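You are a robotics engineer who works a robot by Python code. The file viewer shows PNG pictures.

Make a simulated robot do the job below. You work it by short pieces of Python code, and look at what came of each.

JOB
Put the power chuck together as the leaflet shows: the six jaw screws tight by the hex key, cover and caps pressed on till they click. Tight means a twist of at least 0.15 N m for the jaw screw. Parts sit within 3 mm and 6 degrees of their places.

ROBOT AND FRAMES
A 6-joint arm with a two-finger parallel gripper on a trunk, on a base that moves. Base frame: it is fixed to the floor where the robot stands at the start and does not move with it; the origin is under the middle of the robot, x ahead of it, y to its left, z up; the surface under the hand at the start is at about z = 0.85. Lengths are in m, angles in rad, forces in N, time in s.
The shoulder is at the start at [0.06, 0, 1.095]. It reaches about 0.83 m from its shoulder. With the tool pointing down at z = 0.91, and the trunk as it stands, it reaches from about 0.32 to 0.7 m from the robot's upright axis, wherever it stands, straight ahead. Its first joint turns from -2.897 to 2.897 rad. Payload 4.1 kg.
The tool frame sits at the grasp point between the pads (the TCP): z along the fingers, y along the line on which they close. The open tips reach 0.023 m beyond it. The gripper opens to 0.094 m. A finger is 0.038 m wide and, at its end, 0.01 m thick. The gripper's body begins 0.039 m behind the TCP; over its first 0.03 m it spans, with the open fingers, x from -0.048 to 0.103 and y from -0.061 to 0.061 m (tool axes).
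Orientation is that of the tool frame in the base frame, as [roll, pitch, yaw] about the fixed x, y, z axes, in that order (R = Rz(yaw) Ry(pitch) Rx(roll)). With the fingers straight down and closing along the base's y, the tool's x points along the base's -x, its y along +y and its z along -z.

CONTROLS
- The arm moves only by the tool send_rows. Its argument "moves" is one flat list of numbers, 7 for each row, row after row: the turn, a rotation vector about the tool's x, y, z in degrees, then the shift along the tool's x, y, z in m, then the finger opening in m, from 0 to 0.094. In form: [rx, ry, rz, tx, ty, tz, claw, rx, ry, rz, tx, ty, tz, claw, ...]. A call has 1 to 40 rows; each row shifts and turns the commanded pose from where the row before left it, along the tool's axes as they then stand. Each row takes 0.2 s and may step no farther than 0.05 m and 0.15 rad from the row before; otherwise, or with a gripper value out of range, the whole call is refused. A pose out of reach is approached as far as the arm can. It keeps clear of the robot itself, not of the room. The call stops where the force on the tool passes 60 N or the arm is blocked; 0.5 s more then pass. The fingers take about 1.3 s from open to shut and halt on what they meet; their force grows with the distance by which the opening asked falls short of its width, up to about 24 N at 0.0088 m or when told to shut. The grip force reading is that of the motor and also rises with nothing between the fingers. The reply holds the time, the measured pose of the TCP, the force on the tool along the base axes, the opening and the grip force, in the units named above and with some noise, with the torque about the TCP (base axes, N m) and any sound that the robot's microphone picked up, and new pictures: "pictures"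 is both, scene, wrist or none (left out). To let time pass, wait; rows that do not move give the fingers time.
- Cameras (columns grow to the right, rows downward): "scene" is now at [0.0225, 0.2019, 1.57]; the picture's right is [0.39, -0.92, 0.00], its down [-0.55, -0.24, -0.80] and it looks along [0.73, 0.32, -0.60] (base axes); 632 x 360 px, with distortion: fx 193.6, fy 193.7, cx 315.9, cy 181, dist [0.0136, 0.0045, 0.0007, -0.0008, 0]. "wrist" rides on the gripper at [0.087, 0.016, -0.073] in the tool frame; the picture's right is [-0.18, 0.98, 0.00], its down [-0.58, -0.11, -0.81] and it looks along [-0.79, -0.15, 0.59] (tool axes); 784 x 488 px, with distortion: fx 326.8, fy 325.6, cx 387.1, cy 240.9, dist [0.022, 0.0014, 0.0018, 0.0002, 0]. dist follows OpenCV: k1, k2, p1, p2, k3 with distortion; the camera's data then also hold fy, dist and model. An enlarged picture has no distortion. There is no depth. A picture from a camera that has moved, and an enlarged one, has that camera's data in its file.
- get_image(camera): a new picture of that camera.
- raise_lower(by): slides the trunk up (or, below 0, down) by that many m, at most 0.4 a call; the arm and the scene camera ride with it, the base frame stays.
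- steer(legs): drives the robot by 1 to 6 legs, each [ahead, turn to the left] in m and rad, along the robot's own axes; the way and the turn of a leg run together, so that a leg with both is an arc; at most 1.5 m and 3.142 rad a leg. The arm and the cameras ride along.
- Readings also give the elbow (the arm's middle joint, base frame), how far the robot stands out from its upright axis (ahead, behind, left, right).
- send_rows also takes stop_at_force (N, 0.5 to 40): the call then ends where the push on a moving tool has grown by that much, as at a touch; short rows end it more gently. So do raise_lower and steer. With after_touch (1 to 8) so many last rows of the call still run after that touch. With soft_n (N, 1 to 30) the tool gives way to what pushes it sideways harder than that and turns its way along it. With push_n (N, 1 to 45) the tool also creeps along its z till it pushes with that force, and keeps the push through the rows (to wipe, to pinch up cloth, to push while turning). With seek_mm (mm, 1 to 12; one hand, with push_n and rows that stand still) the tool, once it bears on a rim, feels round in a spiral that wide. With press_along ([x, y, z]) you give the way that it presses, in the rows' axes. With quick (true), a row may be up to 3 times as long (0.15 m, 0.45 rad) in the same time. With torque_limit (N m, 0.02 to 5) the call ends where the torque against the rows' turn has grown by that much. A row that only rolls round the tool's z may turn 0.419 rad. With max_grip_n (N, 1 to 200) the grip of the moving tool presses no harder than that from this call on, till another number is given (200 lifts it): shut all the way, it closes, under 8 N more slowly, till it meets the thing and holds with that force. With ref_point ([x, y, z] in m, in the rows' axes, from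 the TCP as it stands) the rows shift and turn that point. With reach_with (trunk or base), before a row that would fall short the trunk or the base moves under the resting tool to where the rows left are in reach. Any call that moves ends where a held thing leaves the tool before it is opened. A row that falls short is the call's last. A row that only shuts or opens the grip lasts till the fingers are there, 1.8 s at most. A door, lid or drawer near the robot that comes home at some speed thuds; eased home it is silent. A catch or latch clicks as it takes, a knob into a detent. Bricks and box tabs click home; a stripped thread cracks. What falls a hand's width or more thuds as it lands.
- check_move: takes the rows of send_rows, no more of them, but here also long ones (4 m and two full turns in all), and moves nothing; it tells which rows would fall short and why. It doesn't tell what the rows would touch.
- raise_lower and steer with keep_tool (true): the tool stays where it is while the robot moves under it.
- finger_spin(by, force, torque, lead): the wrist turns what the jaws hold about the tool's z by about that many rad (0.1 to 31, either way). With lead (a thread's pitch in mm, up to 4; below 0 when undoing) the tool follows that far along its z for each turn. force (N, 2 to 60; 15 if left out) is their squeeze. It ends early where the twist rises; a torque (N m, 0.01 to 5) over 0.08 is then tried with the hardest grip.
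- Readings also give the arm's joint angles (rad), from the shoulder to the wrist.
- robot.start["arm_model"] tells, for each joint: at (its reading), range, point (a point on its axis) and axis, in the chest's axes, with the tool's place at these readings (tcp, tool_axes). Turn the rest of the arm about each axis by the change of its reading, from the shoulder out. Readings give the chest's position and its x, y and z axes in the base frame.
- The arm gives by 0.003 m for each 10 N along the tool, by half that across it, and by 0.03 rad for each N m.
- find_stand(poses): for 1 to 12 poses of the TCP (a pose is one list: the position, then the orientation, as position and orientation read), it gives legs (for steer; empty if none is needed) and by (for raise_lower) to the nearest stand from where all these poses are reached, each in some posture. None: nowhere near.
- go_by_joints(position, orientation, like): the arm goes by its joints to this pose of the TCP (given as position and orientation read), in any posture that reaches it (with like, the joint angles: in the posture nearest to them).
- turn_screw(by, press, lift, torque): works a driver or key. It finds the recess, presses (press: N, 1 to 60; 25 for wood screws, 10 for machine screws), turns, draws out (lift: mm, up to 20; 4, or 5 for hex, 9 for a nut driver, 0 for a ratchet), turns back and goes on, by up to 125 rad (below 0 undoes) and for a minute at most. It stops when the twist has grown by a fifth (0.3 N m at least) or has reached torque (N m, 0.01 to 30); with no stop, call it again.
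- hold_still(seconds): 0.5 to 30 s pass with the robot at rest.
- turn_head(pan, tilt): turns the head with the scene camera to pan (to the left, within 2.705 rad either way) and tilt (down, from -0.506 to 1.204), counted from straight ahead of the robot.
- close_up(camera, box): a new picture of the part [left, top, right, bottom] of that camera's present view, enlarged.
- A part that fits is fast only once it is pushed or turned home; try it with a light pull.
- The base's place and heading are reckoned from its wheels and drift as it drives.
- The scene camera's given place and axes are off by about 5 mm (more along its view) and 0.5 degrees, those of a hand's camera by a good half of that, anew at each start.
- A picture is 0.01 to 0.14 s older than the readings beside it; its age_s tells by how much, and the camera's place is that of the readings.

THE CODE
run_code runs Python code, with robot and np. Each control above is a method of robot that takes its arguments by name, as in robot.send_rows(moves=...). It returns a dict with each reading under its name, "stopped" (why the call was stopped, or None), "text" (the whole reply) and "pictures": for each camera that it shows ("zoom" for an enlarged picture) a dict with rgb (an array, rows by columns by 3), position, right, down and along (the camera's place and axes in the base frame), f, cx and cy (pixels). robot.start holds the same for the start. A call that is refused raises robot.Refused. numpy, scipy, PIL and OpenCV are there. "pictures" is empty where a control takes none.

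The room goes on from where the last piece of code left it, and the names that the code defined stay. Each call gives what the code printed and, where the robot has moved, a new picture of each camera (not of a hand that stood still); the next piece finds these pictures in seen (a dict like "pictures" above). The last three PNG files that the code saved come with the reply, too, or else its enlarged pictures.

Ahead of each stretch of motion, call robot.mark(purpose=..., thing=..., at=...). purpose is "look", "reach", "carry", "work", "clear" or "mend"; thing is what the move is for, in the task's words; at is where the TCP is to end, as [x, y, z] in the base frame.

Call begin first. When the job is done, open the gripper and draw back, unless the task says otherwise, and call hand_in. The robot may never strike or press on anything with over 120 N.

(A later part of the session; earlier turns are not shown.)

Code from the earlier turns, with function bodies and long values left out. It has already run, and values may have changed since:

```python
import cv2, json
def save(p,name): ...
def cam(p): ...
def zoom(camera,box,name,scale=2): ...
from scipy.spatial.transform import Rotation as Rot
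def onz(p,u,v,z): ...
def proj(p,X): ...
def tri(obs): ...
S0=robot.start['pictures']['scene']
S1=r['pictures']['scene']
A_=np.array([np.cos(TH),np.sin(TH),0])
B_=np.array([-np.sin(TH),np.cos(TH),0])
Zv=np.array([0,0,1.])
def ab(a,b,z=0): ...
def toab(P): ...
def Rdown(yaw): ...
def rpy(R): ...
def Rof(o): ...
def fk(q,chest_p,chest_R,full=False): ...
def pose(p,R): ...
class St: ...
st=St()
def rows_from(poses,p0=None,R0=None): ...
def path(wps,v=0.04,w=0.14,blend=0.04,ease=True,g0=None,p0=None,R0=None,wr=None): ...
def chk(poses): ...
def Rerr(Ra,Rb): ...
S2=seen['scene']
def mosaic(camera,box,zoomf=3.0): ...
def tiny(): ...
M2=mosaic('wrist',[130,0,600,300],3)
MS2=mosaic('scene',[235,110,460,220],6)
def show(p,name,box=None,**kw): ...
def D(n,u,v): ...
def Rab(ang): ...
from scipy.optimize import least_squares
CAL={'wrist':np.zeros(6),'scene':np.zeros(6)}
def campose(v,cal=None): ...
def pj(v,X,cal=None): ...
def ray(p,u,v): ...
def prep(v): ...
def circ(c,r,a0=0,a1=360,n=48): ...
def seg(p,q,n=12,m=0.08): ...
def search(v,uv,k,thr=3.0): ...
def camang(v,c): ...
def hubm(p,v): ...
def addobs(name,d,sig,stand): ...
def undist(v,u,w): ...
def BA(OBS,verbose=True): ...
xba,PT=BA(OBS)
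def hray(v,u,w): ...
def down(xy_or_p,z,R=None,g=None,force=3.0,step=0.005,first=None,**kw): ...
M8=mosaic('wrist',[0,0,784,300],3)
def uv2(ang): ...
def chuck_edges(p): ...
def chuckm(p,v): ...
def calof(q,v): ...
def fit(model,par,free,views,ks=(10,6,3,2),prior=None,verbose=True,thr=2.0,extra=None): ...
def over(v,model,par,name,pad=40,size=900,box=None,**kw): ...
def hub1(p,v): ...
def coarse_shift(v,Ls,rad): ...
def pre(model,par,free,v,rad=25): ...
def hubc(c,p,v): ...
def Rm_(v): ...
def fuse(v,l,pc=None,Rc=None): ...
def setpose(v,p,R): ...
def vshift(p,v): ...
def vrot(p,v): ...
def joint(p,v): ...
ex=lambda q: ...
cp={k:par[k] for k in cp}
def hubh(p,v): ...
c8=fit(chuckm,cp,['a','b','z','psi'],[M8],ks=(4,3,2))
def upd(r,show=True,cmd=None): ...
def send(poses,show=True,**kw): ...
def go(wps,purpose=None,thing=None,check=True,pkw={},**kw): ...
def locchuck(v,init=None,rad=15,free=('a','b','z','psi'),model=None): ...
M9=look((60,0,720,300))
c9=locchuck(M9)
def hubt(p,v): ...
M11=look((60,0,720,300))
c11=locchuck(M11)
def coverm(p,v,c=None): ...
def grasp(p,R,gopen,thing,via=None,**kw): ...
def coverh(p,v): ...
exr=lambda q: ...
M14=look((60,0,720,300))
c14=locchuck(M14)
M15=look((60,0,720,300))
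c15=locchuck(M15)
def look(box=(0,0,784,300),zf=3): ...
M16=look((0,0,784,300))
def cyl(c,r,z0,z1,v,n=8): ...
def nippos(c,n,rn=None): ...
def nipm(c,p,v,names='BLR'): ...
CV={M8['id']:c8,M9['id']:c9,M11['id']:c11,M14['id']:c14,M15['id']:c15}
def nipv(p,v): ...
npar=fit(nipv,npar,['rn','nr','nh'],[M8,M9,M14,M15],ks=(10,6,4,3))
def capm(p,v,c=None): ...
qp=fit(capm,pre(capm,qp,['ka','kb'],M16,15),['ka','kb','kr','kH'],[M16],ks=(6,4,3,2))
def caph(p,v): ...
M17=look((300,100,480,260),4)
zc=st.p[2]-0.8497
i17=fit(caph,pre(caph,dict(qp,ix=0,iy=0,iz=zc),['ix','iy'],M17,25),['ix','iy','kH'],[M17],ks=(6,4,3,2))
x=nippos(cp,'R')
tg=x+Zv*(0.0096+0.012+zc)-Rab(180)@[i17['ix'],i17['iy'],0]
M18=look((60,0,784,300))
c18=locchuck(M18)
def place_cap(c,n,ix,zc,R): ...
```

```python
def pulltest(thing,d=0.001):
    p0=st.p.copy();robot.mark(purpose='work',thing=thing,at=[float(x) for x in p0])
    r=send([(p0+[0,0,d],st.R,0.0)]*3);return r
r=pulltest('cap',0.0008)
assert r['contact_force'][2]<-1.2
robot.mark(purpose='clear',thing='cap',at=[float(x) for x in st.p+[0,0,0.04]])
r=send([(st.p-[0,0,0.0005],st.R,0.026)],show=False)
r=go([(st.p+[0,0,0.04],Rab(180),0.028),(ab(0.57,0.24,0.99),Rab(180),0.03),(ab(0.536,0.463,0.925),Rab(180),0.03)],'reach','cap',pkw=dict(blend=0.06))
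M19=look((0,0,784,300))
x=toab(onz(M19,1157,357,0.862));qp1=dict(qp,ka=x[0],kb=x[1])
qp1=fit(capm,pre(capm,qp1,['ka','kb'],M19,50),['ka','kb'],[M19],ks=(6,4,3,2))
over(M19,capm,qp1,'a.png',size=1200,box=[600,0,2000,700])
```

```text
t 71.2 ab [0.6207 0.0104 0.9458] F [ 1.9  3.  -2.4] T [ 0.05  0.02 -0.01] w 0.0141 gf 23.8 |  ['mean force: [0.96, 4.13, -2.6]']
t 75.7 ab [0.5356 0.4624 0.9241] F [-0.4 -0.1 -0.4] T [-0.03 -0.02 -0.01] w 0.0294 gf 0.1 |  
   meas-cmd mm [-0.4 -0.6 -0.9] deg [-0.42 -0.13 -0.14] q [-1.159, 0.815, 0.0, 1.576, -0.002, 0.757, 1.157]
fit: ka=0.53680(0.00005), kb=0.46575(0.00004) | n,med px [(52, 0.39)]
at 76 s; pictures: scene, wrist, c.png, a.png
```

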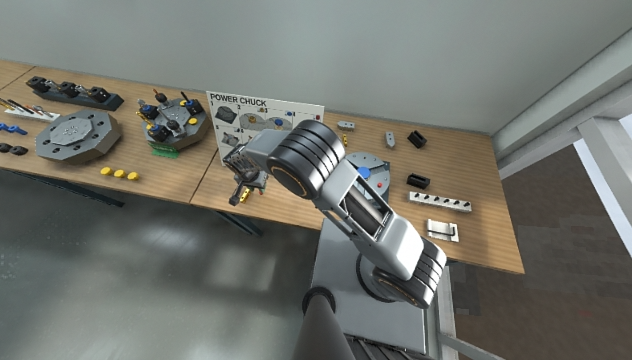

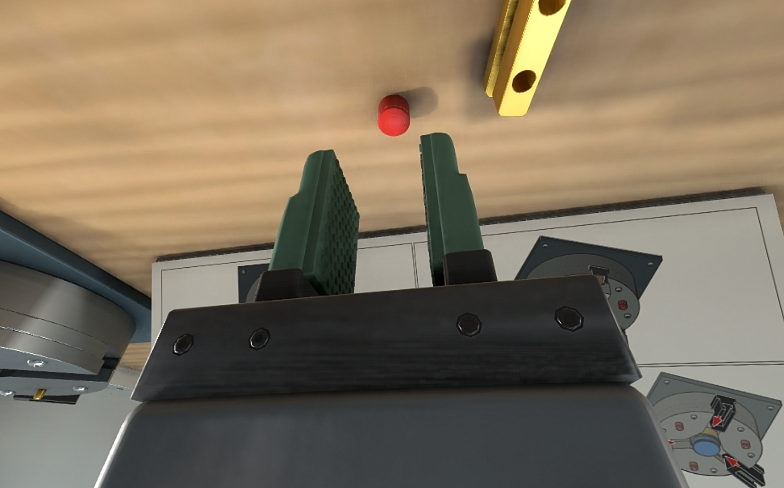

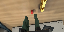

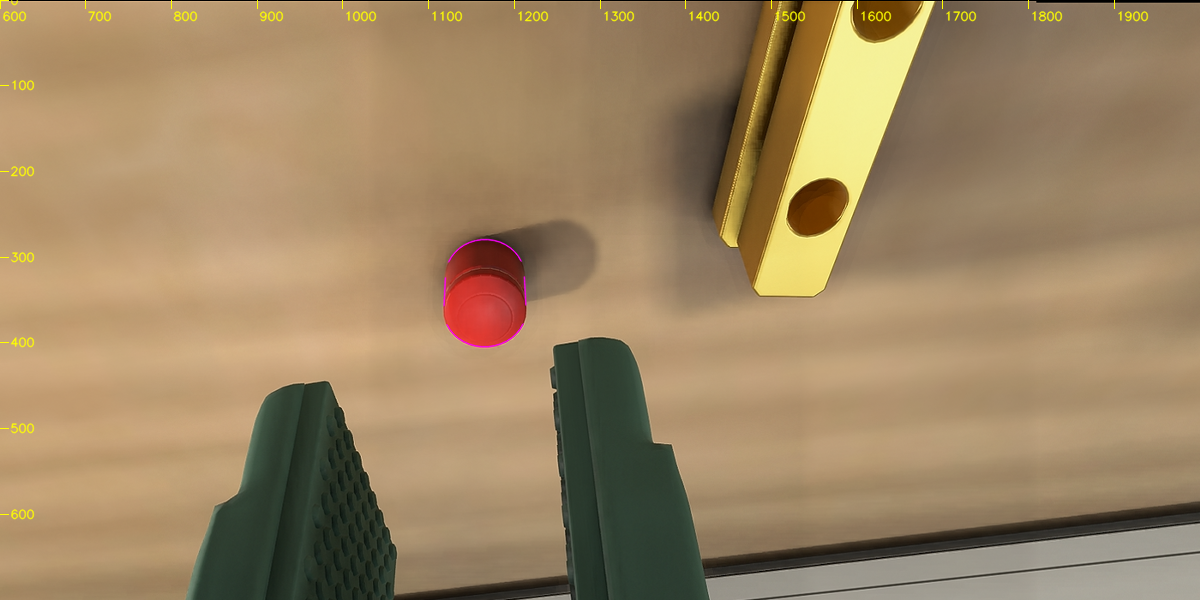

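```python
r=grasp(ab(qp1['ka'],qp1['kb'],0.8755),Rab(180),0.026,'cap')
M20=look((300,100,480,260),4)
zc=st.p[2]-0.8497
i20=fit(caph,pre(caph,dict(qp,ix=0,iy=0,iz=zc),['ix','iy'],M20,25),['ix','iy','kH'],[M20],ks=(6,4,3,2));print(zc,toab(st.p))
ix=(i20['ix']+(toab(st.p)[0]-qp1['ka']))/2
x=nippos(cp,'B');tg=x+Zv*(0.0096+0.012+zc)-Rab(180)@[ix,0,0]
r=go([(ab(0.54,0.44,0.975),Rab(180),0.0),(ab(0.60,0.15,1.0),Rab(180),0.0),(tg+ab(-0.01,0.005,0.018),Rab(180),0.0),(tg,Rab(180),0.0)],'carry','cap',pkw=dict(blend=0.06))
M21=look((60,0,784,300))
def chn(p,v): return chuckm(p,v)+nipm(p,npar,v,'B')*2
c21=locchuck(M21,model=chn)
over(M21,lambda p,v:chn(c21,v)+caph(i20,v),c21,'a.png',size=1000,box=[300,0,1700,700])
```

```text
t 77.5 ab [0.5364 0.465  0.8761] F [ 1.  -0.2 -0.5] T [-0.02 -0.    0.02] w 0.0141 gf 24.1 |  
fit: ix=-0.00084(0.00004), iy=-0.00028(0.00006), kH=0.01139(0.00007) | n,med px [(26, 0.25)]
0.026172746869015717 [0.5361 0.4654 0.8759]
t 81.2 ab [0.7328 0.0704 0.9671] F [-0.2  0.3 -0.4] T [ 0.01 -0.04  0.  ] w 0.0141 gf 23.9 |  
   meas-cmd mm [-1.6 -2.9 -0.4] deg [-0.29 -0.01 -0.14] q [-0.183, 0.497, 0.0, 2.004, -0.003, 0.644, 0.183]
fit: a=0.65823(0.00002), b=0.07511(0.00005), z=0.92024(0.00005), psi=-1.24875(0.02755) | n,med px [(134, 0.57)]
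at 81 s; pictures: scene, wrist, c.png, a.png
```

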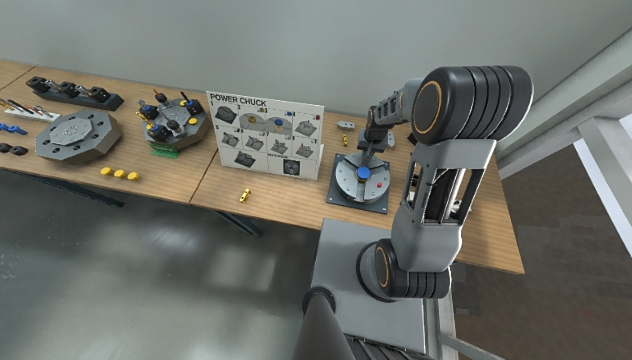

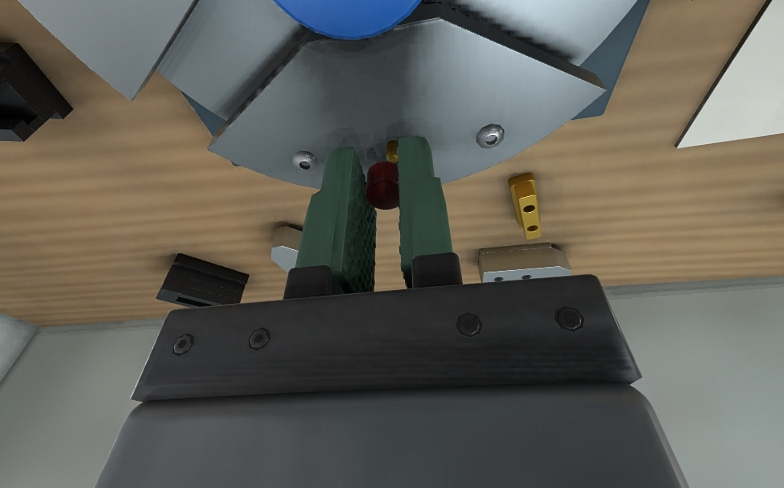

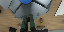

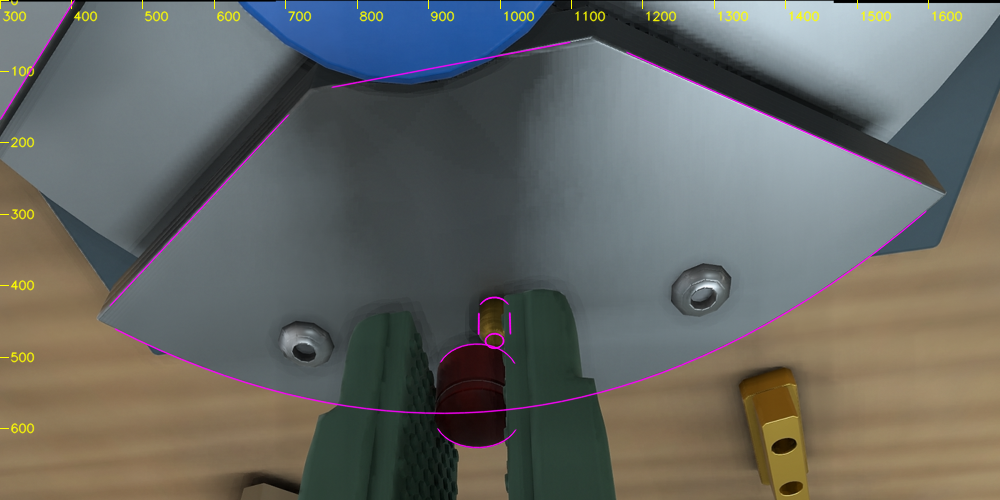

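```python
r=place_cap(c21,'B',ix,zc,Rab(180))
```

```text
corr mm [  1.3   2.7 -46.5]
t 83.4 ab [0.7355 0.0737 0.9476] F [ 1.1 -1.1  1.6] T [-0.03 -0.02  0.  ] w 0.0141 gf 23.8 | stopped in row 7: the force on the tool changed by as much as was asked; the commanded pose now lies on the ro 
above seat mm 1.2
at 83 s; pictures: scene, wrist
```

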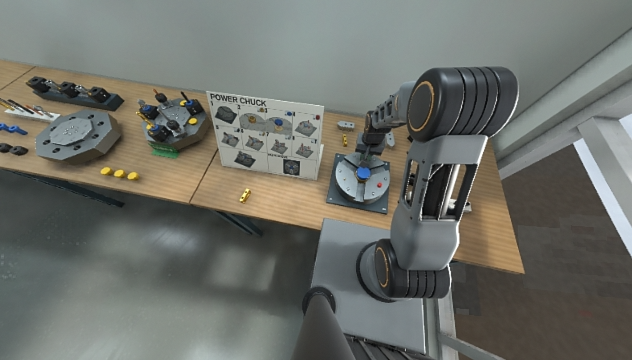

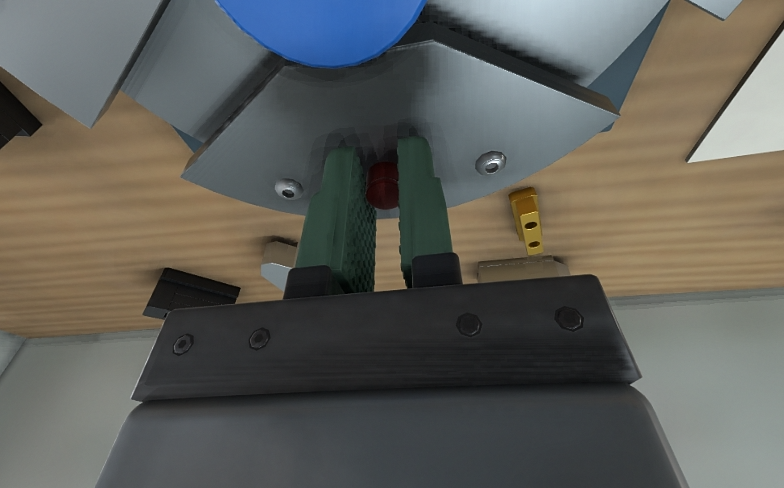

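```python
p0=st.p.copy()
r=send([(p0-[0,0,z],st.R,0.0) for z in (0.002,0.004,0.0055,0.007)],stop_at_force=16)
```

```text
t 84.4 ab [0.735  0.0737 0.9465] F [ 0.8 -2.9 15.9] T [-0.1   0.05 -0.02] w 0.0141 gf 24.2 |  ['heard: snap']
at 84 s; pictures: scene, wrist
```

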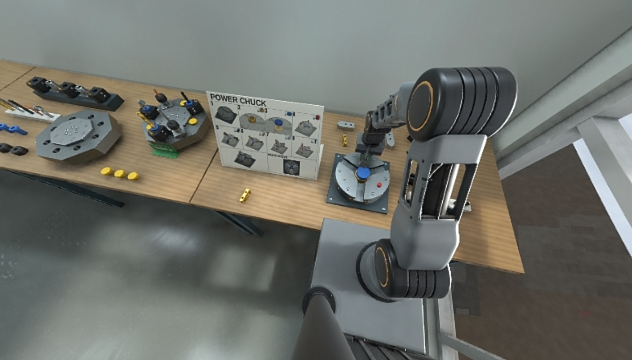

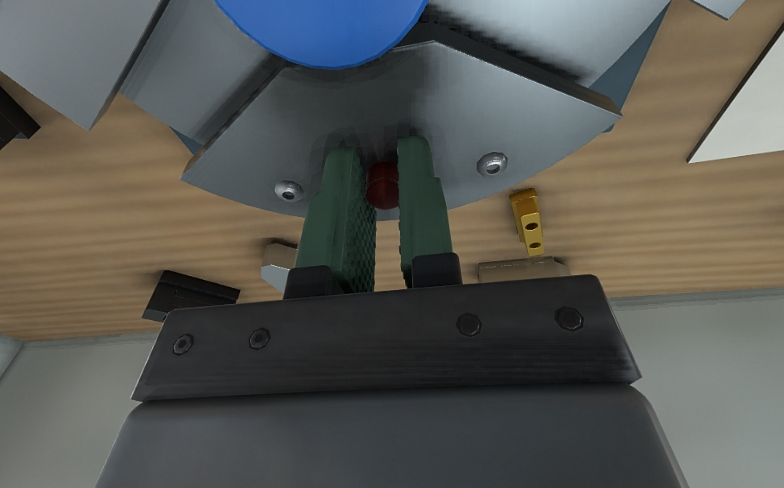

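```python
p0=st.p.copy();p0[2]=0.9465
robot.mark(purpose='work',thing='cap',at=[float(x) for x in p0])
r=send([(p0-[0,0,0.002],st.R,0.0)]+[(p0+[0,0,0.0015],st.R,0.0)]*3)
if r['contact_force'][2]<-1.0:
    robot.mark(purpose='clear',thing='cap',at=[float(x) for x in st.p+[0,0,0.04]])
    r=send([(st.p-[0,0,0.001],st.R,0.026)],show=False)
show(M2,'a.png',box=[560,560,900,900],size=800)
MS3=mosaic('scene',[195,75,340,200],4);show(MS3,'b.png',size=900)
```

```text
t 85.3 ab [0.7356 0.074  0.9465] F [ 2.7 -2.6 -0.6] T [-0.06 -0.01 -0.01] w 0.014 gf 23.7 |  ['mean force: [3.95, -1.04, 0.24]']
at 85 s; pictures: scene, wrist, a.png, b.png
```

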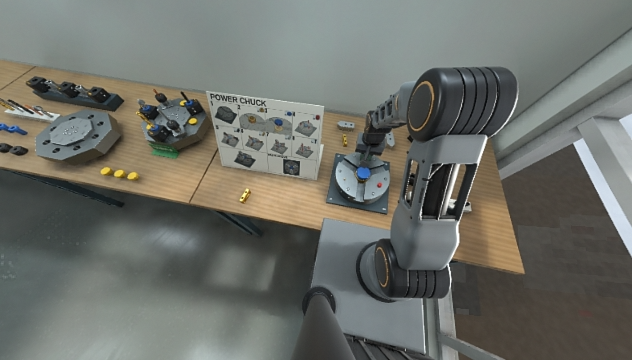

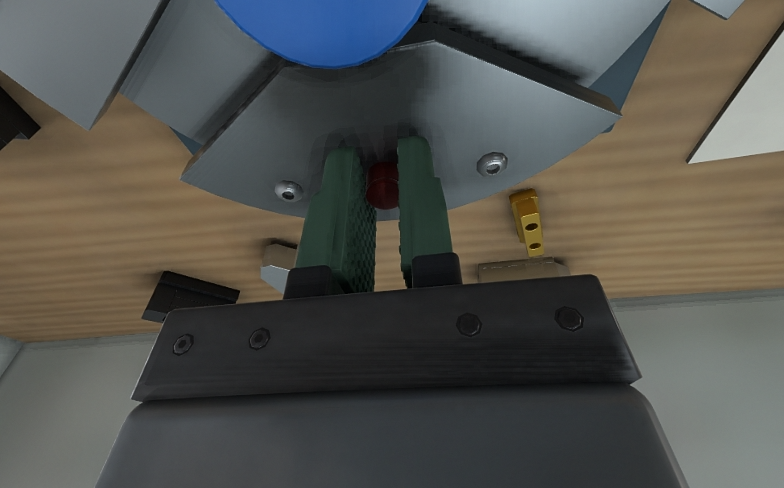

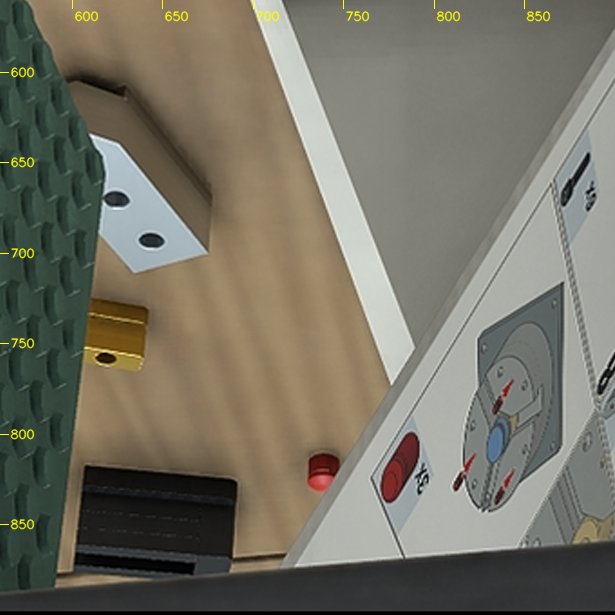

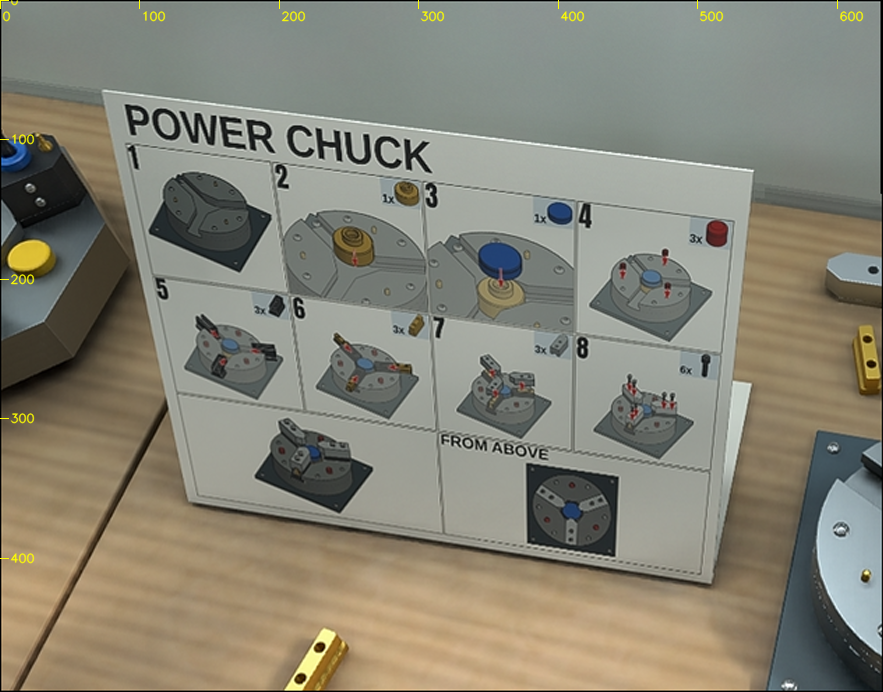

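```python
r=pulltest('cap',0.0012)
if r['contact_force'][2]<-1.0:
    robot.mark(purpose='clear',thing='cap',at=[float(x) for x in st.p+[0,0,0.04]])
    r=send([(st.p-[0,0,0.001],st.R,0.026)],show=False)
# scene camera against the now well-known chuck
def scn(p,v):
    cal=np.array([p['s%d'%i] for i in range(6)]);return cal
MS2['cam']=MS3['cam']='scene'
c=ab(cp['a'],cp['b'],cp['z'])
known=[(nippos(cp,'B')+Zv*0.0096,(777.5,281)),(nippos(cp,'L')+Zv*0.0096,(657,411)),(nippos(cp,'R')+Zv*0.0096,(867.5,448.5)),(ab(0.9503,0.0605,0.885),(803.5,89)),(ab(0.5817,0.3188,0.8635),(380.5,464)),(ab(0.5368,0.4657,0.8635),(157,489.5)),(ab(0.743,-0.2693,0.865),(1250,399))]
s=least_squares(lambda x:np.r_[np.concatenate([pj(MS2,X,x)[0]-np.array(uv)/1.00521 for X,uv in known]),(x-xba[6:12])/np.array([.006]*3+[.005]*3)],CAL['scene'],x_scale=1e-3);print(s.x,s.fun.round(1));CAL['scene']=s.x
BL=onz(*D('b',188,503),0.853);BR=onz(*D('b',712,582),0.853);print('foot',toab(BL),toab(BR))
e=(BL-BR)/np.linalg.norm(BL-BR)
for nm,uv,Bp in (('TL',(103,90),BL),('TR',(753,169),BR)):
    o,d=ray(*D('b',*uv));t=((Bp-o)@e)/(d@e);X=o+t*d;print(nm,toab(X),np.linalg.norm(X-Bp))
for n,(u,v,z) in dict(j3h1=(117,199,.879),j3h2=(152,240.5,.879),j3c1=(134,271,.879),j3c2=(208,252,.879),tn3h=(105,358,.873),tn3c=(142,370,.873),bj3f1=(85,466,.85),bj3f2=(236,479,.85),cap3=(322,480,.8635),base1=(252,0,.853),base2=(393,383,.853)).items(): print(n,toab(onz(*D('a',u,v),z)))
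for uv in [(228,243),(238,238),(378,207)]: print('leg',toab(onz(S1,*uv,0.0)))
for uv in [(254,237),(261,236)]: print('leg',toab(onz(S2,*uv,0.0)))
p=zoom('scene',[180,195,330,290],'a.png',1.5)
```

```text
t 86.0 ab [0.7355 0.0738 0.9464] F [ 4.2 -2.1 -5.7] T [-0.09 -0.07  0.03] w 0.014 gf 23.7 |  ['mean force: [4.67, -0.76, -4.91]']
[-0.0049 -0.0025  0.0085 -0.0043 -0.0026 -0.0126] [ 1.1  0.1  0.4 -0.3 -0.7  0.3 -0.7  1.7  0.8  0.9 -1.2 -1.4  0.4 -1.5 -0.9 -0.1 -0.7  0.7 -1.6 -0.2]
foot [0.6284 0.6752 0.853 ] [0.635  0.2518 0.853 ]
TL [0.7831 0.6776 1.1134] 0.3028856253938465
TR [0.7882 0.2542 1.1133] 0.301975862429408
j3h1 [0.8872 0.4015 0.879 ]
j3h2 [0.8821 0.427  0.879 ]
j3c1 [0.8943 0.4435 0.879 ]
j3c2 [0.8637 0.4378 0.879 ]
tn3h [0.9268 0.505  0.873 ]
tn3c [0.9146 0.5164 0.873 ]
bj3f1 [0.9775 0.621  0.85  ]
bj3f2 [0.9107 0.6468 0.85  ]
cap3 [0.8653 0.6337 0.8635]
base1 [0.8225 0.3405 0.853 ]
base2 [0.8205 0.5761 0.853 ]
leg [ 0.4824  0.77   -0.    ]
leg [0.5013 0.6934 0.    ]
leg [ 0.4707 -0.4577  0.    ]
leg [0.4686 0.733  0.    ]
leg [ 0.4862  0.6805 -0.    ]
at 87 s; pictures: scene, wrist, a.png
```

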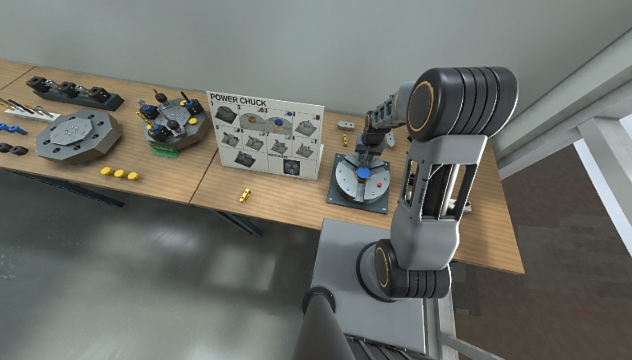

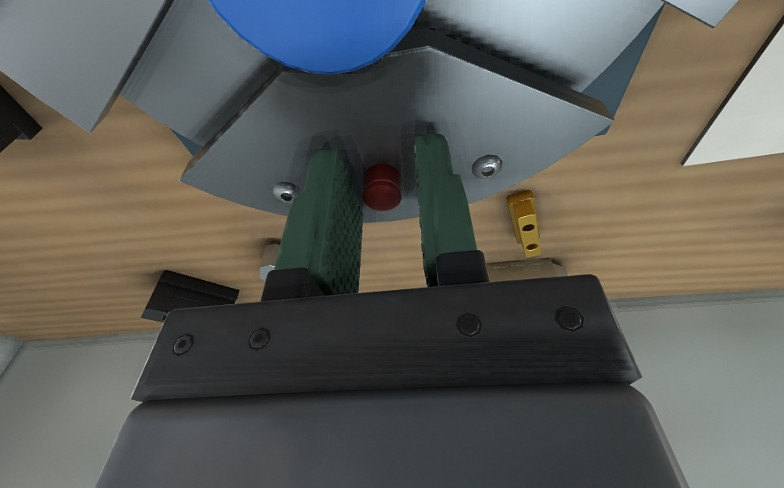

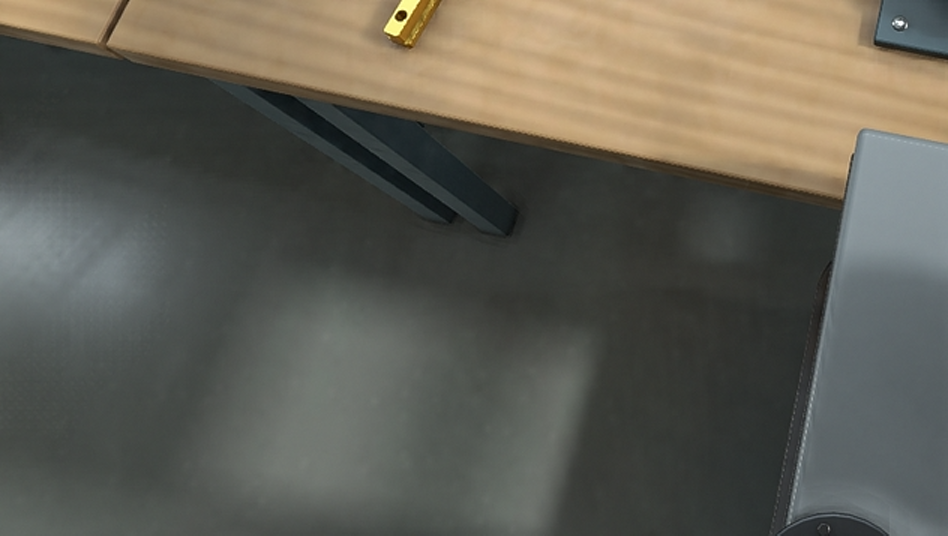

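```python
def pjd(v,X):
    o,Rm=campose(v,CAL['scene']);c=(np.atleast_2d(X)-o)@Rm;K=np.array([[v['f'],0,v['cx']],[0,v['fy'],v['cy']],[0,0,1.]])
    return cv2.projectPoints(c,np.zeros(3),np.zeros(3),K,np.array(v['dist'],float))[0][:,0]
def armlines(l,pjf,rw=0.04,re=0.05,hw=0.045):
    p_,R_,P=fk(l['joint angles'],np.array(l['chest position']),np.array(l['chest axes']).T,True)
    el,fa,wr=P[3],P[4],P[5];u=(wr-fa)/np.linalg.norm(wr-fa);y=np.cross(Zv,u);y/=np.linalg.norm(y);n=np.cross(u,y)
    t=np.linspace(0,2*np.pi,40)[:,None];Ls=[]
    for s in (1,-1):
        Ls+=[wr+y*s*hw+rw*(np.cos(t)*u+np.sin(t)*n),el+y*s*0.06+re*(np.cos(t)*u+np.sin(t)*n)]
        for k in (1,-1): Ls.append(seg(fa+y*s*hw+n*k*0.04,wr+y*s*hw+n*k*0.04,10,0))
    for z in (-0.039,-0.069,-0.10): Ls.append(p_+np.array([[-.03,-.046,z],[.03,-.046,z],[.03,.046,z],[-.03,.046,z],[-.03,-.046,z]])@R_.T)
    Ls.append(np.array([el,fa,wr,p_]))
    return [pjf(L) for L in Ls]
l0={k:v for k,v in robot.start.items() if k!='pictures'}
show(S0,'a.png',box=[415,120,632,300],size=1100,lines=armlines(l0,lambda X:pjd(S0,X)))
MS4=mosaic('scene',[340,50,540,260],3)
show(MS4,'b.png',size=1000,lines=armlines(st.r,lambda X:pj(MS4,X)))
```

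```text
at 87 s; pictures: a.png, b.png
```

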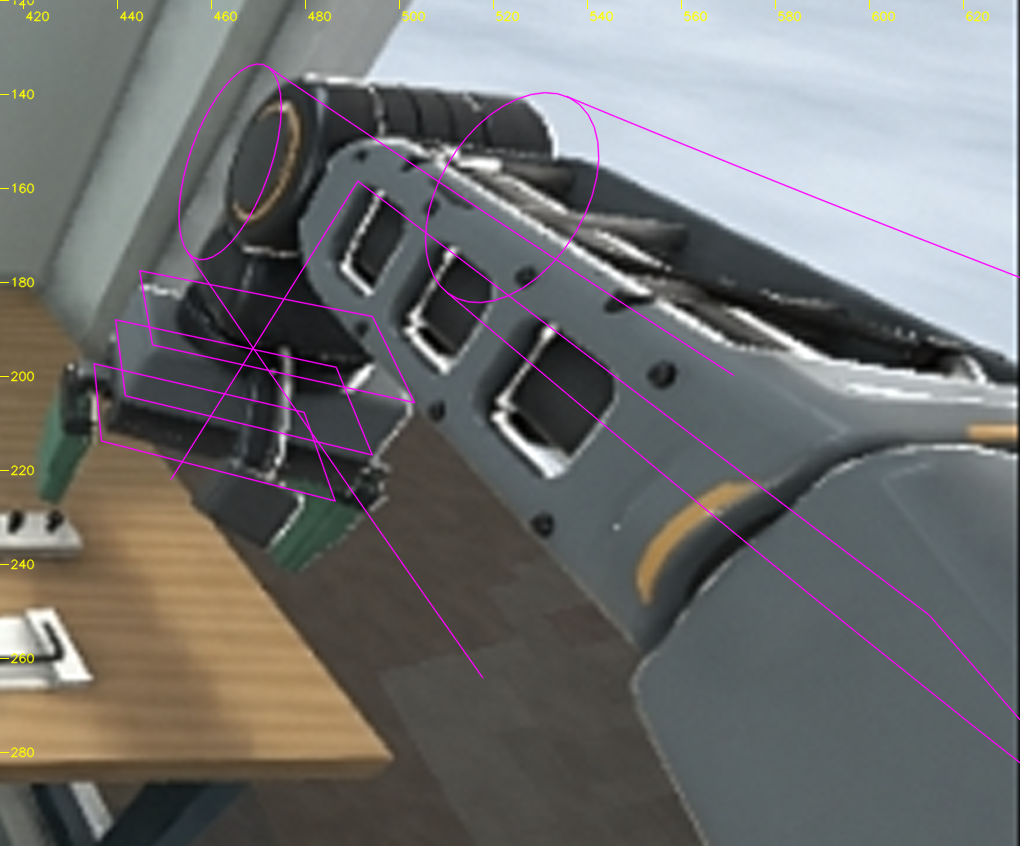

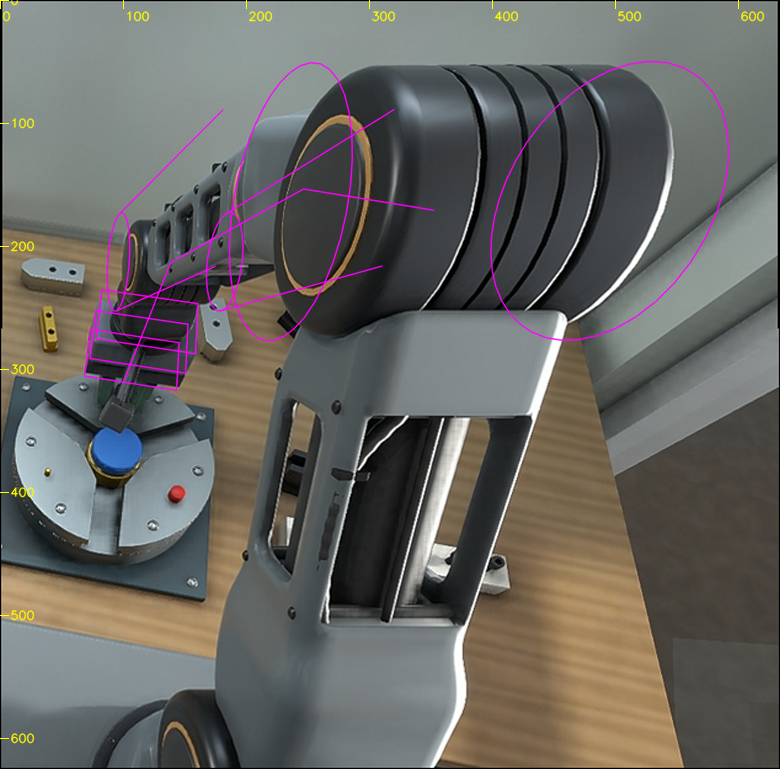

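```python
_,_,P0=fk([0]*7,np.zeros(3),np.eye(3),True);_p,_R=fk([0]*7,np.zeros(3),np.eye(3));print([x.round(4) for x in P0],_p,_R.round(3))
def ik(p,R,cp_,cR,q0=None):
    w=cR.T@(p-R[:,2]*0.177-cp_)-[0.06,0,0]
    q0=np.array([-np.arctan2(w[1],w[0]),0.7,0,1.5,0,0.9,0]) if q0 is None else np.array(q0,float)
    idx=[0,1,3,4,5,6]
    if True:
        _,R0=fk(q0,cp_,cR);q0[6]+=np.arctan2((R0.T@R[:,0])[1],(R0.T@R[:,0])[0]);q0[6]=(q0[6]+np.pi)%(2*np.pi)-np.pi
    def res(x):
        q=np.zeros(7);q[idx]=x;pp,RR=fk(q,cp_,cR);return np.r_[pp-p,0.2*Rot.from_matrix(RR@R.T).as_rotvec()]
    s=least_squares(res,q0[idx],xtol=1e-5,ftol=1e-6);q=np.zeros(7);q[idx]=s.x
    return q,np.linalg.norm(s.fun)
L1=np.linalg.norm(P0[3]-P0[1]);L2=np.linalg.norm(P0[5]-P0[3]);print(L1,L2)
def armpts(p,R,sh):
    """fast: elbow-up geometry; returns elbow, forearm start, wrist"""
    w=p-R[:,2]*0.177;d=w-sh;D_=np.linalg.norm(d)
    if D_>L1+L2-0.002 or D_<0.258: return None
    u=d/D_;n=Zv-u*u[2];n/=np.linalg.norm(n);x=(L1**2-L2**2+D_**2)/(2*D_);el=sh+u*x+n*np.sqrt(L1**2-x*x)
    f=(w-el)/L2;nn=np.cross(np.cross(f,Zv),f);nn/=np.linalg.norm(nn)
    return el,el+f*0.108+nn*0.036,w
LF=dict(f=np.array([0.632,0.853]),t=np.array([0.790,1.115]),b0=0.252,b1=0.678)
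def dleaf(X):
    X=np.atleast_2d(X);a,b,z=X@A_,X@B_,X[:,2];d=LF['t']-LF['f'];t=np.clip(((a-LF['f'][0])*d[0]+(z-LF['f'][1])*d[1])/(d@d),0,1)
    return np.sqrt((a-LF['f'][0]-t*d[0])**2+(z-LF['f'][1]-t*d[1])**2+(b-np.clip(b,LF['b0'],LF['b1']))**2)
def boxpts(x0,x1,y0,y1,z0,z1,n=4): return np.array([[x,y,z] for x in np.linspace(x0,x1,n) for y in np.linspace(y0,y1,n) for z in np.linspace(z0,z1,3)])
GP=np.r_[boxpts(-0.03,0.03,-0.05,0.05,-0.10,-0.039),boxpts(-0.05,-0.03,-0.025,0.025,-0.11,-0.05,3),boxpts(0.03,0.108,-0.005,0.04,-0.11,-0.05,3)]
def clear(p,R,sh,det=False):
    ap=armpts(p,R,sh)
    if ap is None: return None
    el,fa,w=ap
    fo=dleaf(np.r_[seg(fa,w,25,0),seg(el,fa,6,0)]).min()-0.045
    ha=dleaf(seg(w,p-R[:,2]*0.10,6,0)).min()-0.045
    G=p+GP@R.T;gr=dleaf(G).min();wall=1.025-max((G@A_).max(),w@A_+0.042)
    return np.array([fo,ha,gr,wall])
def tilt(R,ax,deg): return Rot.from_rotvec(np.array(ax)/np.linalg.norm(ax)*np.radians(deg)).as_matrix()@R
parts={'cap3':(ab(0.865,0.634,0.876),Rab(-90)),'bj3':(ab(0.955,0.648,0.895),Rab(180-21)),'tn3':(ab(0.945,0.50,0.885),Rab(180-14)),'jaw3':(ab(0.885,0.41,0.885),Rab(-79))}
for sh in [(0.33,0.36),(0.38,0.36),(0.42,0.36),(0.46,0.36),(0.49,0.36),(0.42,0.25),(0.46,0.25),(0.5,0.25),(0.46,0.5)]:
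    print(sh,{k:(None if clear(p,R,ab(*sh,1.16)) is None else (clear(p,R,ab(*sh,1.16))*1000).round().astype(int).tolist()) for k,(p,R) in parts.items()})
print('tilted')
for sh in [(0.38,0.36),(0.42,0.36),(0.46,0.36),(0.46,0.3)]:
  for t in (10,15,20):
    print(sh,t,{k:(None if clear(p,tilt(R,B_,t),ab(*sh,1.16)) is None else (clear(p,tilt(R,B_,t),ab(*sh,1.16))*1000).round().astype(int).tolist()) for k,(p,R) in parts.items()})
```

```text
[array([ 0.06  , -0.0001, -0.1608]), array([ 0.06  , -0.0001,  0.0001]), array([ 0.0601, -0.0001,  0.0937]), array([ 0.0963, -0.0001,  0.3122]), array([ 0.06  , -0.0001,  0.4199]), array([ 0.0601, -0.0001,  0.649 ]), array([ 0.0601, -0.0001,  0.719 ])] [ 0.0601 -0.0001  0.826 ] [[ 1.  0. -0.]
 [-0.  1. -0.]
 [ 0.  0.  1.]]
0.3142116165898391 0.3386987009127729
(0.33, 0.36) {'cap3': [-40, 51, 93, 110], 'bj3': None, 'tn3': [-13, 119, 104, 25], 'jaw3': [-10, 64, 102, 85]}
(0.38, 0.36) {'cap3': [-24, 51, 93, 110], 'bj3': [-14, 126, 110, 14], 'tn3': [24, 119, 104, 25], 'jaw3': [4, 64, 102, 85]}
(0.42, 0.36) {'cap3': [-14, 51, 93, 110], 'bj3': [28, 126, 110, 14], 'tn3': [42, 119, 104, 25], 'jaw3': [14, 64, 102, 85]}
(0.46, 0.36) {'cap3': [-5, 51, 93, 110], 'bj3': [49, 126, 110, 14], 'tn3': [57, 119, 104, 25], 'jaw3': [22, 64, 102, 85]}
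(0.49, 0.36) {'cap3': [1, 51, 93, 110], 'bj3': [61, 126, 110, 14], 'tn3': [66, 119, 104, 25], 'jaw3': [28, 64, 102, 85]}
(0.42, 0.25) {'cap3': [-27, 51, 93, 110], 'bj3': None, 'tn3': [29, 119, 104, 25], 'jaw3': [10, 64, 102, 85]}
(0.46, 0.25) {'cap3': [-16, 51, 93, 110], 'bj3': [10, 126, 110, 14], 'tn3': [47, 119, 104, 25], 'jaw3': [19, 64, 102, 85]}
(0.5, 0.25) {'cap3': [-7, 51, 93, 110], 'bj3': [41, 126, 110, 14], 'tn3': [61, 119, 104, 25], 'jaw3': [27, 64, 102, 85]}
(0.46, 0.5) {'cap3': [3, 51, 93, 110], 'bj3': [65, 126, 110, 14], 'tn3': [61, 119, 104, 25], 'jaw3': [21, 64, 102, 85]}
tilted
(0.38, 0.36) 10 {'cap3': [-13, 79, 105, 87], 'bj3': None, 'tn3': [21, 149, 113, 7], 'jaw3': [18, 93, 113, 67]}
(0.38, 0.36) 15 {'cap3': [-11, 94, 112, 72], 'bj3': None, 'tn3': [11, 164, 119, -8], 'jaw3': [22, 108, 120, 52]}
(0.38, 0.36) 20 {'cap3': [-13, 109, 119, 57], 'bj3': None, 'tn3': [-15, 179, 126, -23], 'jaw3': [24, 123, 127, 37]}
(0.42, 0.36) 10 {'cap3': [2, 79, 105, 87], 'bj3': [14, 156, 120, -4], 'tn3': [49, 149, 113, 7], 'jaw3': [31, 93, 113, 67]}
(0.42, 0.36) 15 {'cap3': [7, 94, 112, 72], 'bj3': None, 'tn3': [48, 164, 119, -8], 'jaw3': [38, 108, 120, 52]}
(0.42, 0.36) 20 {'cap3': [10, 109, 119, 57], 'bj3': None, 'tn3': [43, 179, 126, -23], 'jaw3': [42, 123, 127, 37]}
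(0.46, 0.36) 10 {'cap3': [14, 79, 105, 87], 'bj3': [52, 156, 120, -4], 'tn3': [69, 149, 113, 7], 'jaw3': [42, 93, 113, 67]}
(0.46, 0.36) 15 {'cap3': [21, 94, 112, 72], 'bj3': [46, 171, 126, -18], 'tn3': [72, 164, 119, -8], 'jaw3': [51, 108, 120, 52]}
(0.46, 0.36) 20 {'cap3': [27, 109, 119, 57], 'bj3': [26, 185, 133, -33], 'tn3': [73, 179, 126, -23], 'jaw3': [57, 123, 127, 37]}
(0.46, 0.3) 10 {'cap3': [7, 79, 105, 87], 'bj3': [25, 156, 120, -4], 'tn3': [63, 149, 113, 7], 'jaw3': [41, 93, 113, 67]}
(0.46, 0.3) 15 {'cap3': [13, 94, 112, 72], 'bj3': [-8, 171, 126, -18], 'tn3': [65, 164, 119, -8], 'jaw3': [49, 108, 120, 52]}
(0.46, 0.3) 20 {'cap3': [16, 109, 119, 57], 'bj3': None, 'tn3': [64, 179, 126, -23], 'jaw3': [55, 123, 127, 37]}
at 87 s; pictures: none, as the robot has not moved
```

```python
r=go([(st.p+[0,0,0.04],Rab(180),0.03),(ab(0.70,0.04,1.19),Rab(-110),0.04)],'reach','third cap, behind the leaflet')
robot.mark(purpose='reach',thing='third cap, behind the leaflet',at=[float(x) for x in ab(0.73,0.36,1.214)])
r=upd(robot.raise_lower(by=0.024))
print(r['robot x, y, heading'],toab(r['chest position']))
r=upd(robot.steer(legs=[[-0.075,0.5],[0,0.95],[0.283,0],[0.09,-1.443]]))
print(r['robot x, y, heading'],toab(r['chest position']),r['stands out'],r['trunk travel left (down, up)'])
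```

```text
t 89.7 ab [0.7011 0.04   1.19  ] F [-1.1  0.1 -0.2] T [-0.   -0.01 -0.02] w 0.0396 gf 0.0 |  
   meas-cmd mm [1.1 0.  0. ] deg [0.18 0.51 0.05] q [-0.113, 0.031, 0.0, 1.883, 0.007, 1.232, -1.121]
t 90.6 ab [0.7012 0.0412 1.215 ] F [ 1.1 -0.1  0.5] T [-0.04 -0.04  0.02] w 0.0396 gf 0.1 |  
[0.2421, 0.1128, 0.428] [0.2689 0.0009 1.1584]
t 100.0 ab [0.7341 0.3544 1.213 ] F [-0.7 -1.4 -0.7] T [ 0.    0.01 -0.01] w 0.0396 gf 0.1 |  
[0.1423, 0.4137, 0.44] [0.3016 0.3124 1.156 ] [0.487, 0.255, 0.29, 0.268] [-0.587, 0.003]
at 100 s; pictures: scene, wrist
```

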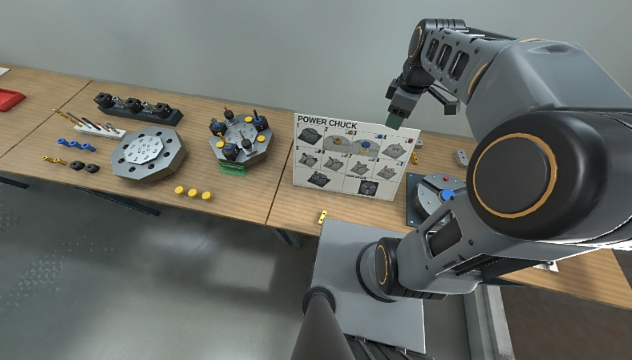

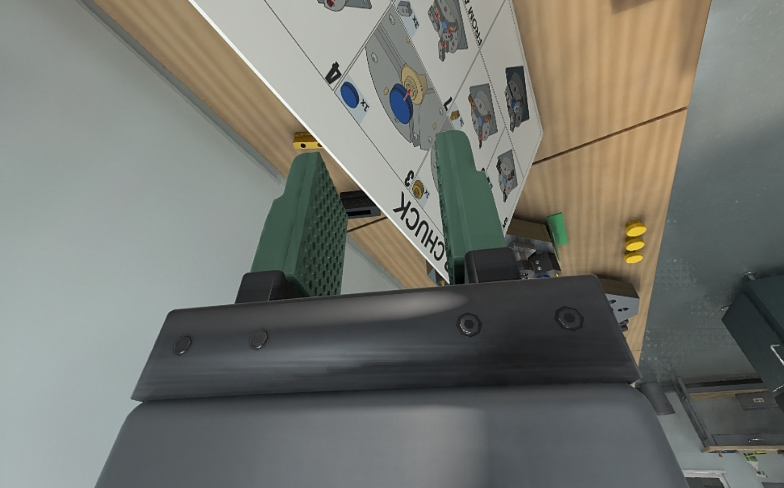

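```python
MS5=mosaic('scene',[255,100,465,260],3);show(MS5,'a.png',size=1000)
L=[np.array([ab(0.6284,0.6752,.853),ab(0.635,0.2518,.853),ab(0.7882,0.2542,1.1133),ab(0.7831,0.6776,1.1134),ab(0.6284,0.6752,.853)])]+chuckm(cp,MS5)
show(MS5,'a.png',size=1000,lines=[pj(MS5,x) for x in L])
```

```text
at 100 s; pictures: a.png
```

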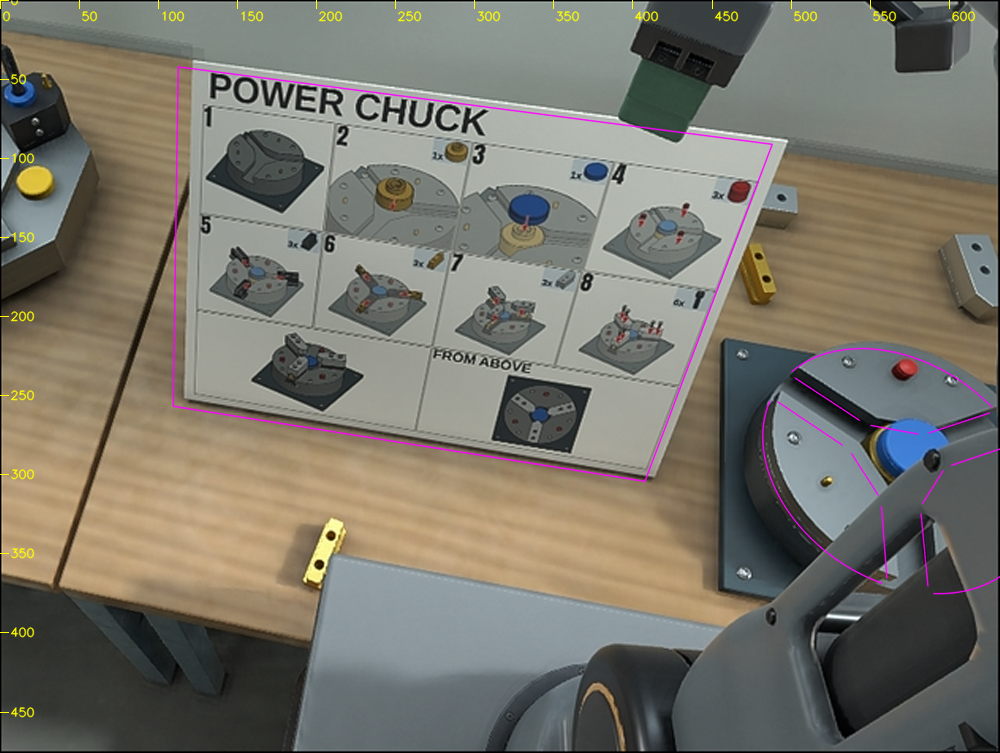

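```python
for uv,z,ref in [((184,398),.853,(0.6284,0.6752)),((656,477),.853,(0.635,0.2518)),((787,140),1.1133,(0.7882,0.2542)),((193,60),1.1134,(0.7831,0.6776)),((826,479),0.9293,toab(nippos(cp,'L'))[:2]),((222,695),0,(0,0)),((300,640),.85,(0,0))]:
    x=toab(onz(*D('a',*uv),z));print(x,x[:2]-ref)
robot.mark(purpose='reach',thing='third cap, behind the leaflet',at=[float(x) for x in ab(0.88,0.355,1.213)])
r=upd(robot.steer(legs=[[0.143,0]]))
print(r['robot x, y, heading'],toab(r['chest position']),r['stands out'])
M22=look((0,0,784,300));show(M22,'a.png',size=1500)
```

```text
[0.6379 0.667  0.853 ] [ 0.0095 -0.0082]
[0.6405 0.2419 0.853 ] [ 0.0055 -0.0099]
[0.7936 0.2437 1.1133] [ 0.0054 -0.0105]
[0.7913 0.6681 1.1134] [ 0.0082 -0.0095]
[0.6295 0.1366 0.9293] [ 0.0072 -0.0052]
[0.4922 0.6644 0.    ] [0.4922 0.6644]
[0.445  0.5222 0.85  ] [0.445  0.5222]
t 101.4 ab [0.8727 0.3551 1.2144] F [-0.3  0.  -0.4] T [-0.01 -0.04  0.04] w 0.0396 gf 0.0 |  
[0.2685, 0.4659, 0.445] [0.4408 0.3107 1.1571] [0.486, 0.262, 0.29, 0.268]
at 101 s; pictures: scene, wrist, c.png, a.png
```

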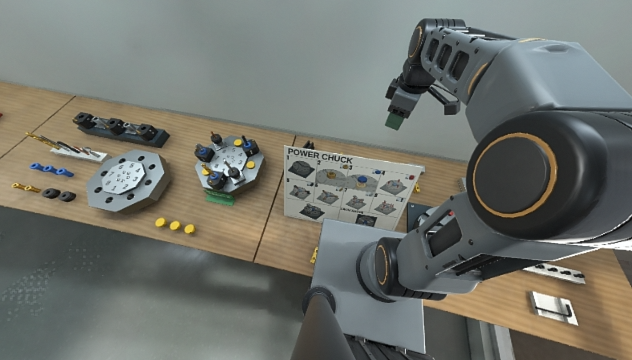

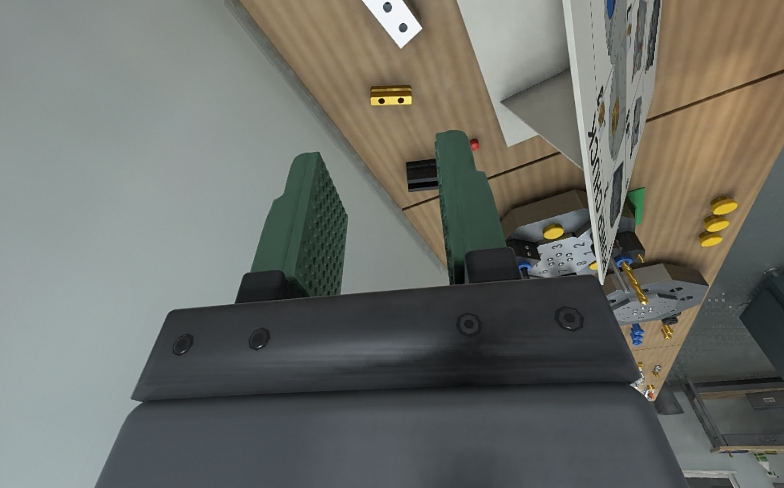

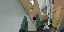

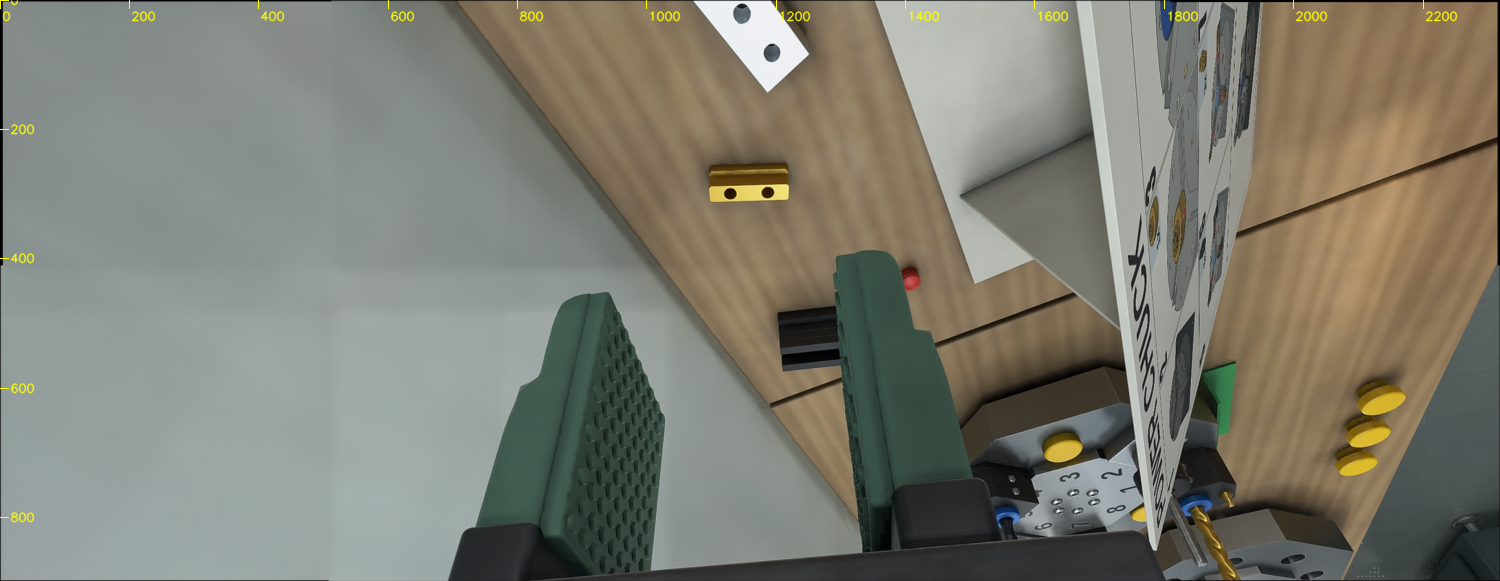

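```python
for n,(u,v,z) in dict(cap3=(910,281,.8635),gus=(960,196,.853),gus2=(1092,134,.853),basec=(975,283,.853),base0=(876,0,.853),j3h1=(742,14,.879),j3h2=(772,53,.879),tn3h1=(730,193.5,.873),tn3h2=(768,192,.873),bj3a=(778,313,.85),bj3b=(835,307,.85),bj3top=(783,370,.889),topedge0=(1077,0,1.113),topedge1=(1152,548,1.113),back0=(455,0,.85),back1=(770,404,.85)).items(): print(n,toab(onz(*D('a',u,v),z)))
gt=onz(*D('a',960,196),.853);o,d=ray(*D('a',1120,328));print('gusset edge',toab(o+d*((gt-o)@B_)/(d@B_)))
def shoulder(): return np.array(st.r['chest position'])+np.array(st.r['chest axes'][0])*0.06
print(toab(shoulder()))
```

```text
cap3 [0.8705 0.628  0.8635]
gus [0.8159 0.5821 0.853 ]
gus2 [0.7269 0.5824 0.853 ]
basec [0.8256 0.6661 0.853 ]
base0 [0.8259 0.4356 0.853 ]
j3h1 [0.8921 0.395  0.879 ]
j3h2 [0.8869 0.4204 0.879 ]
tn3h1 [0.9541 0.485  0.873 ]
tn3h2 [0.9307 0.4974 0.873 ]
bj3a [0.9824 0.6133 0.85  ]
bj3b [0.9367 0.6326 0.85  ]
bj3top [0.9942 0.6421 0.889 ]
topedge0 [0.786  0.3646 1.113 ]
topedge1 [0.7848 0.6691 1.113 ]
back0 [1.037  0.3131 0.85  ]
back1 [1.0445 0.7144 0.85  ]
gusset edge [0.7656 0.5821 1.025 ]
[0.5008 0.3108 1.1572]
at 101 s; pictures: none, as the robot has not moved
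```

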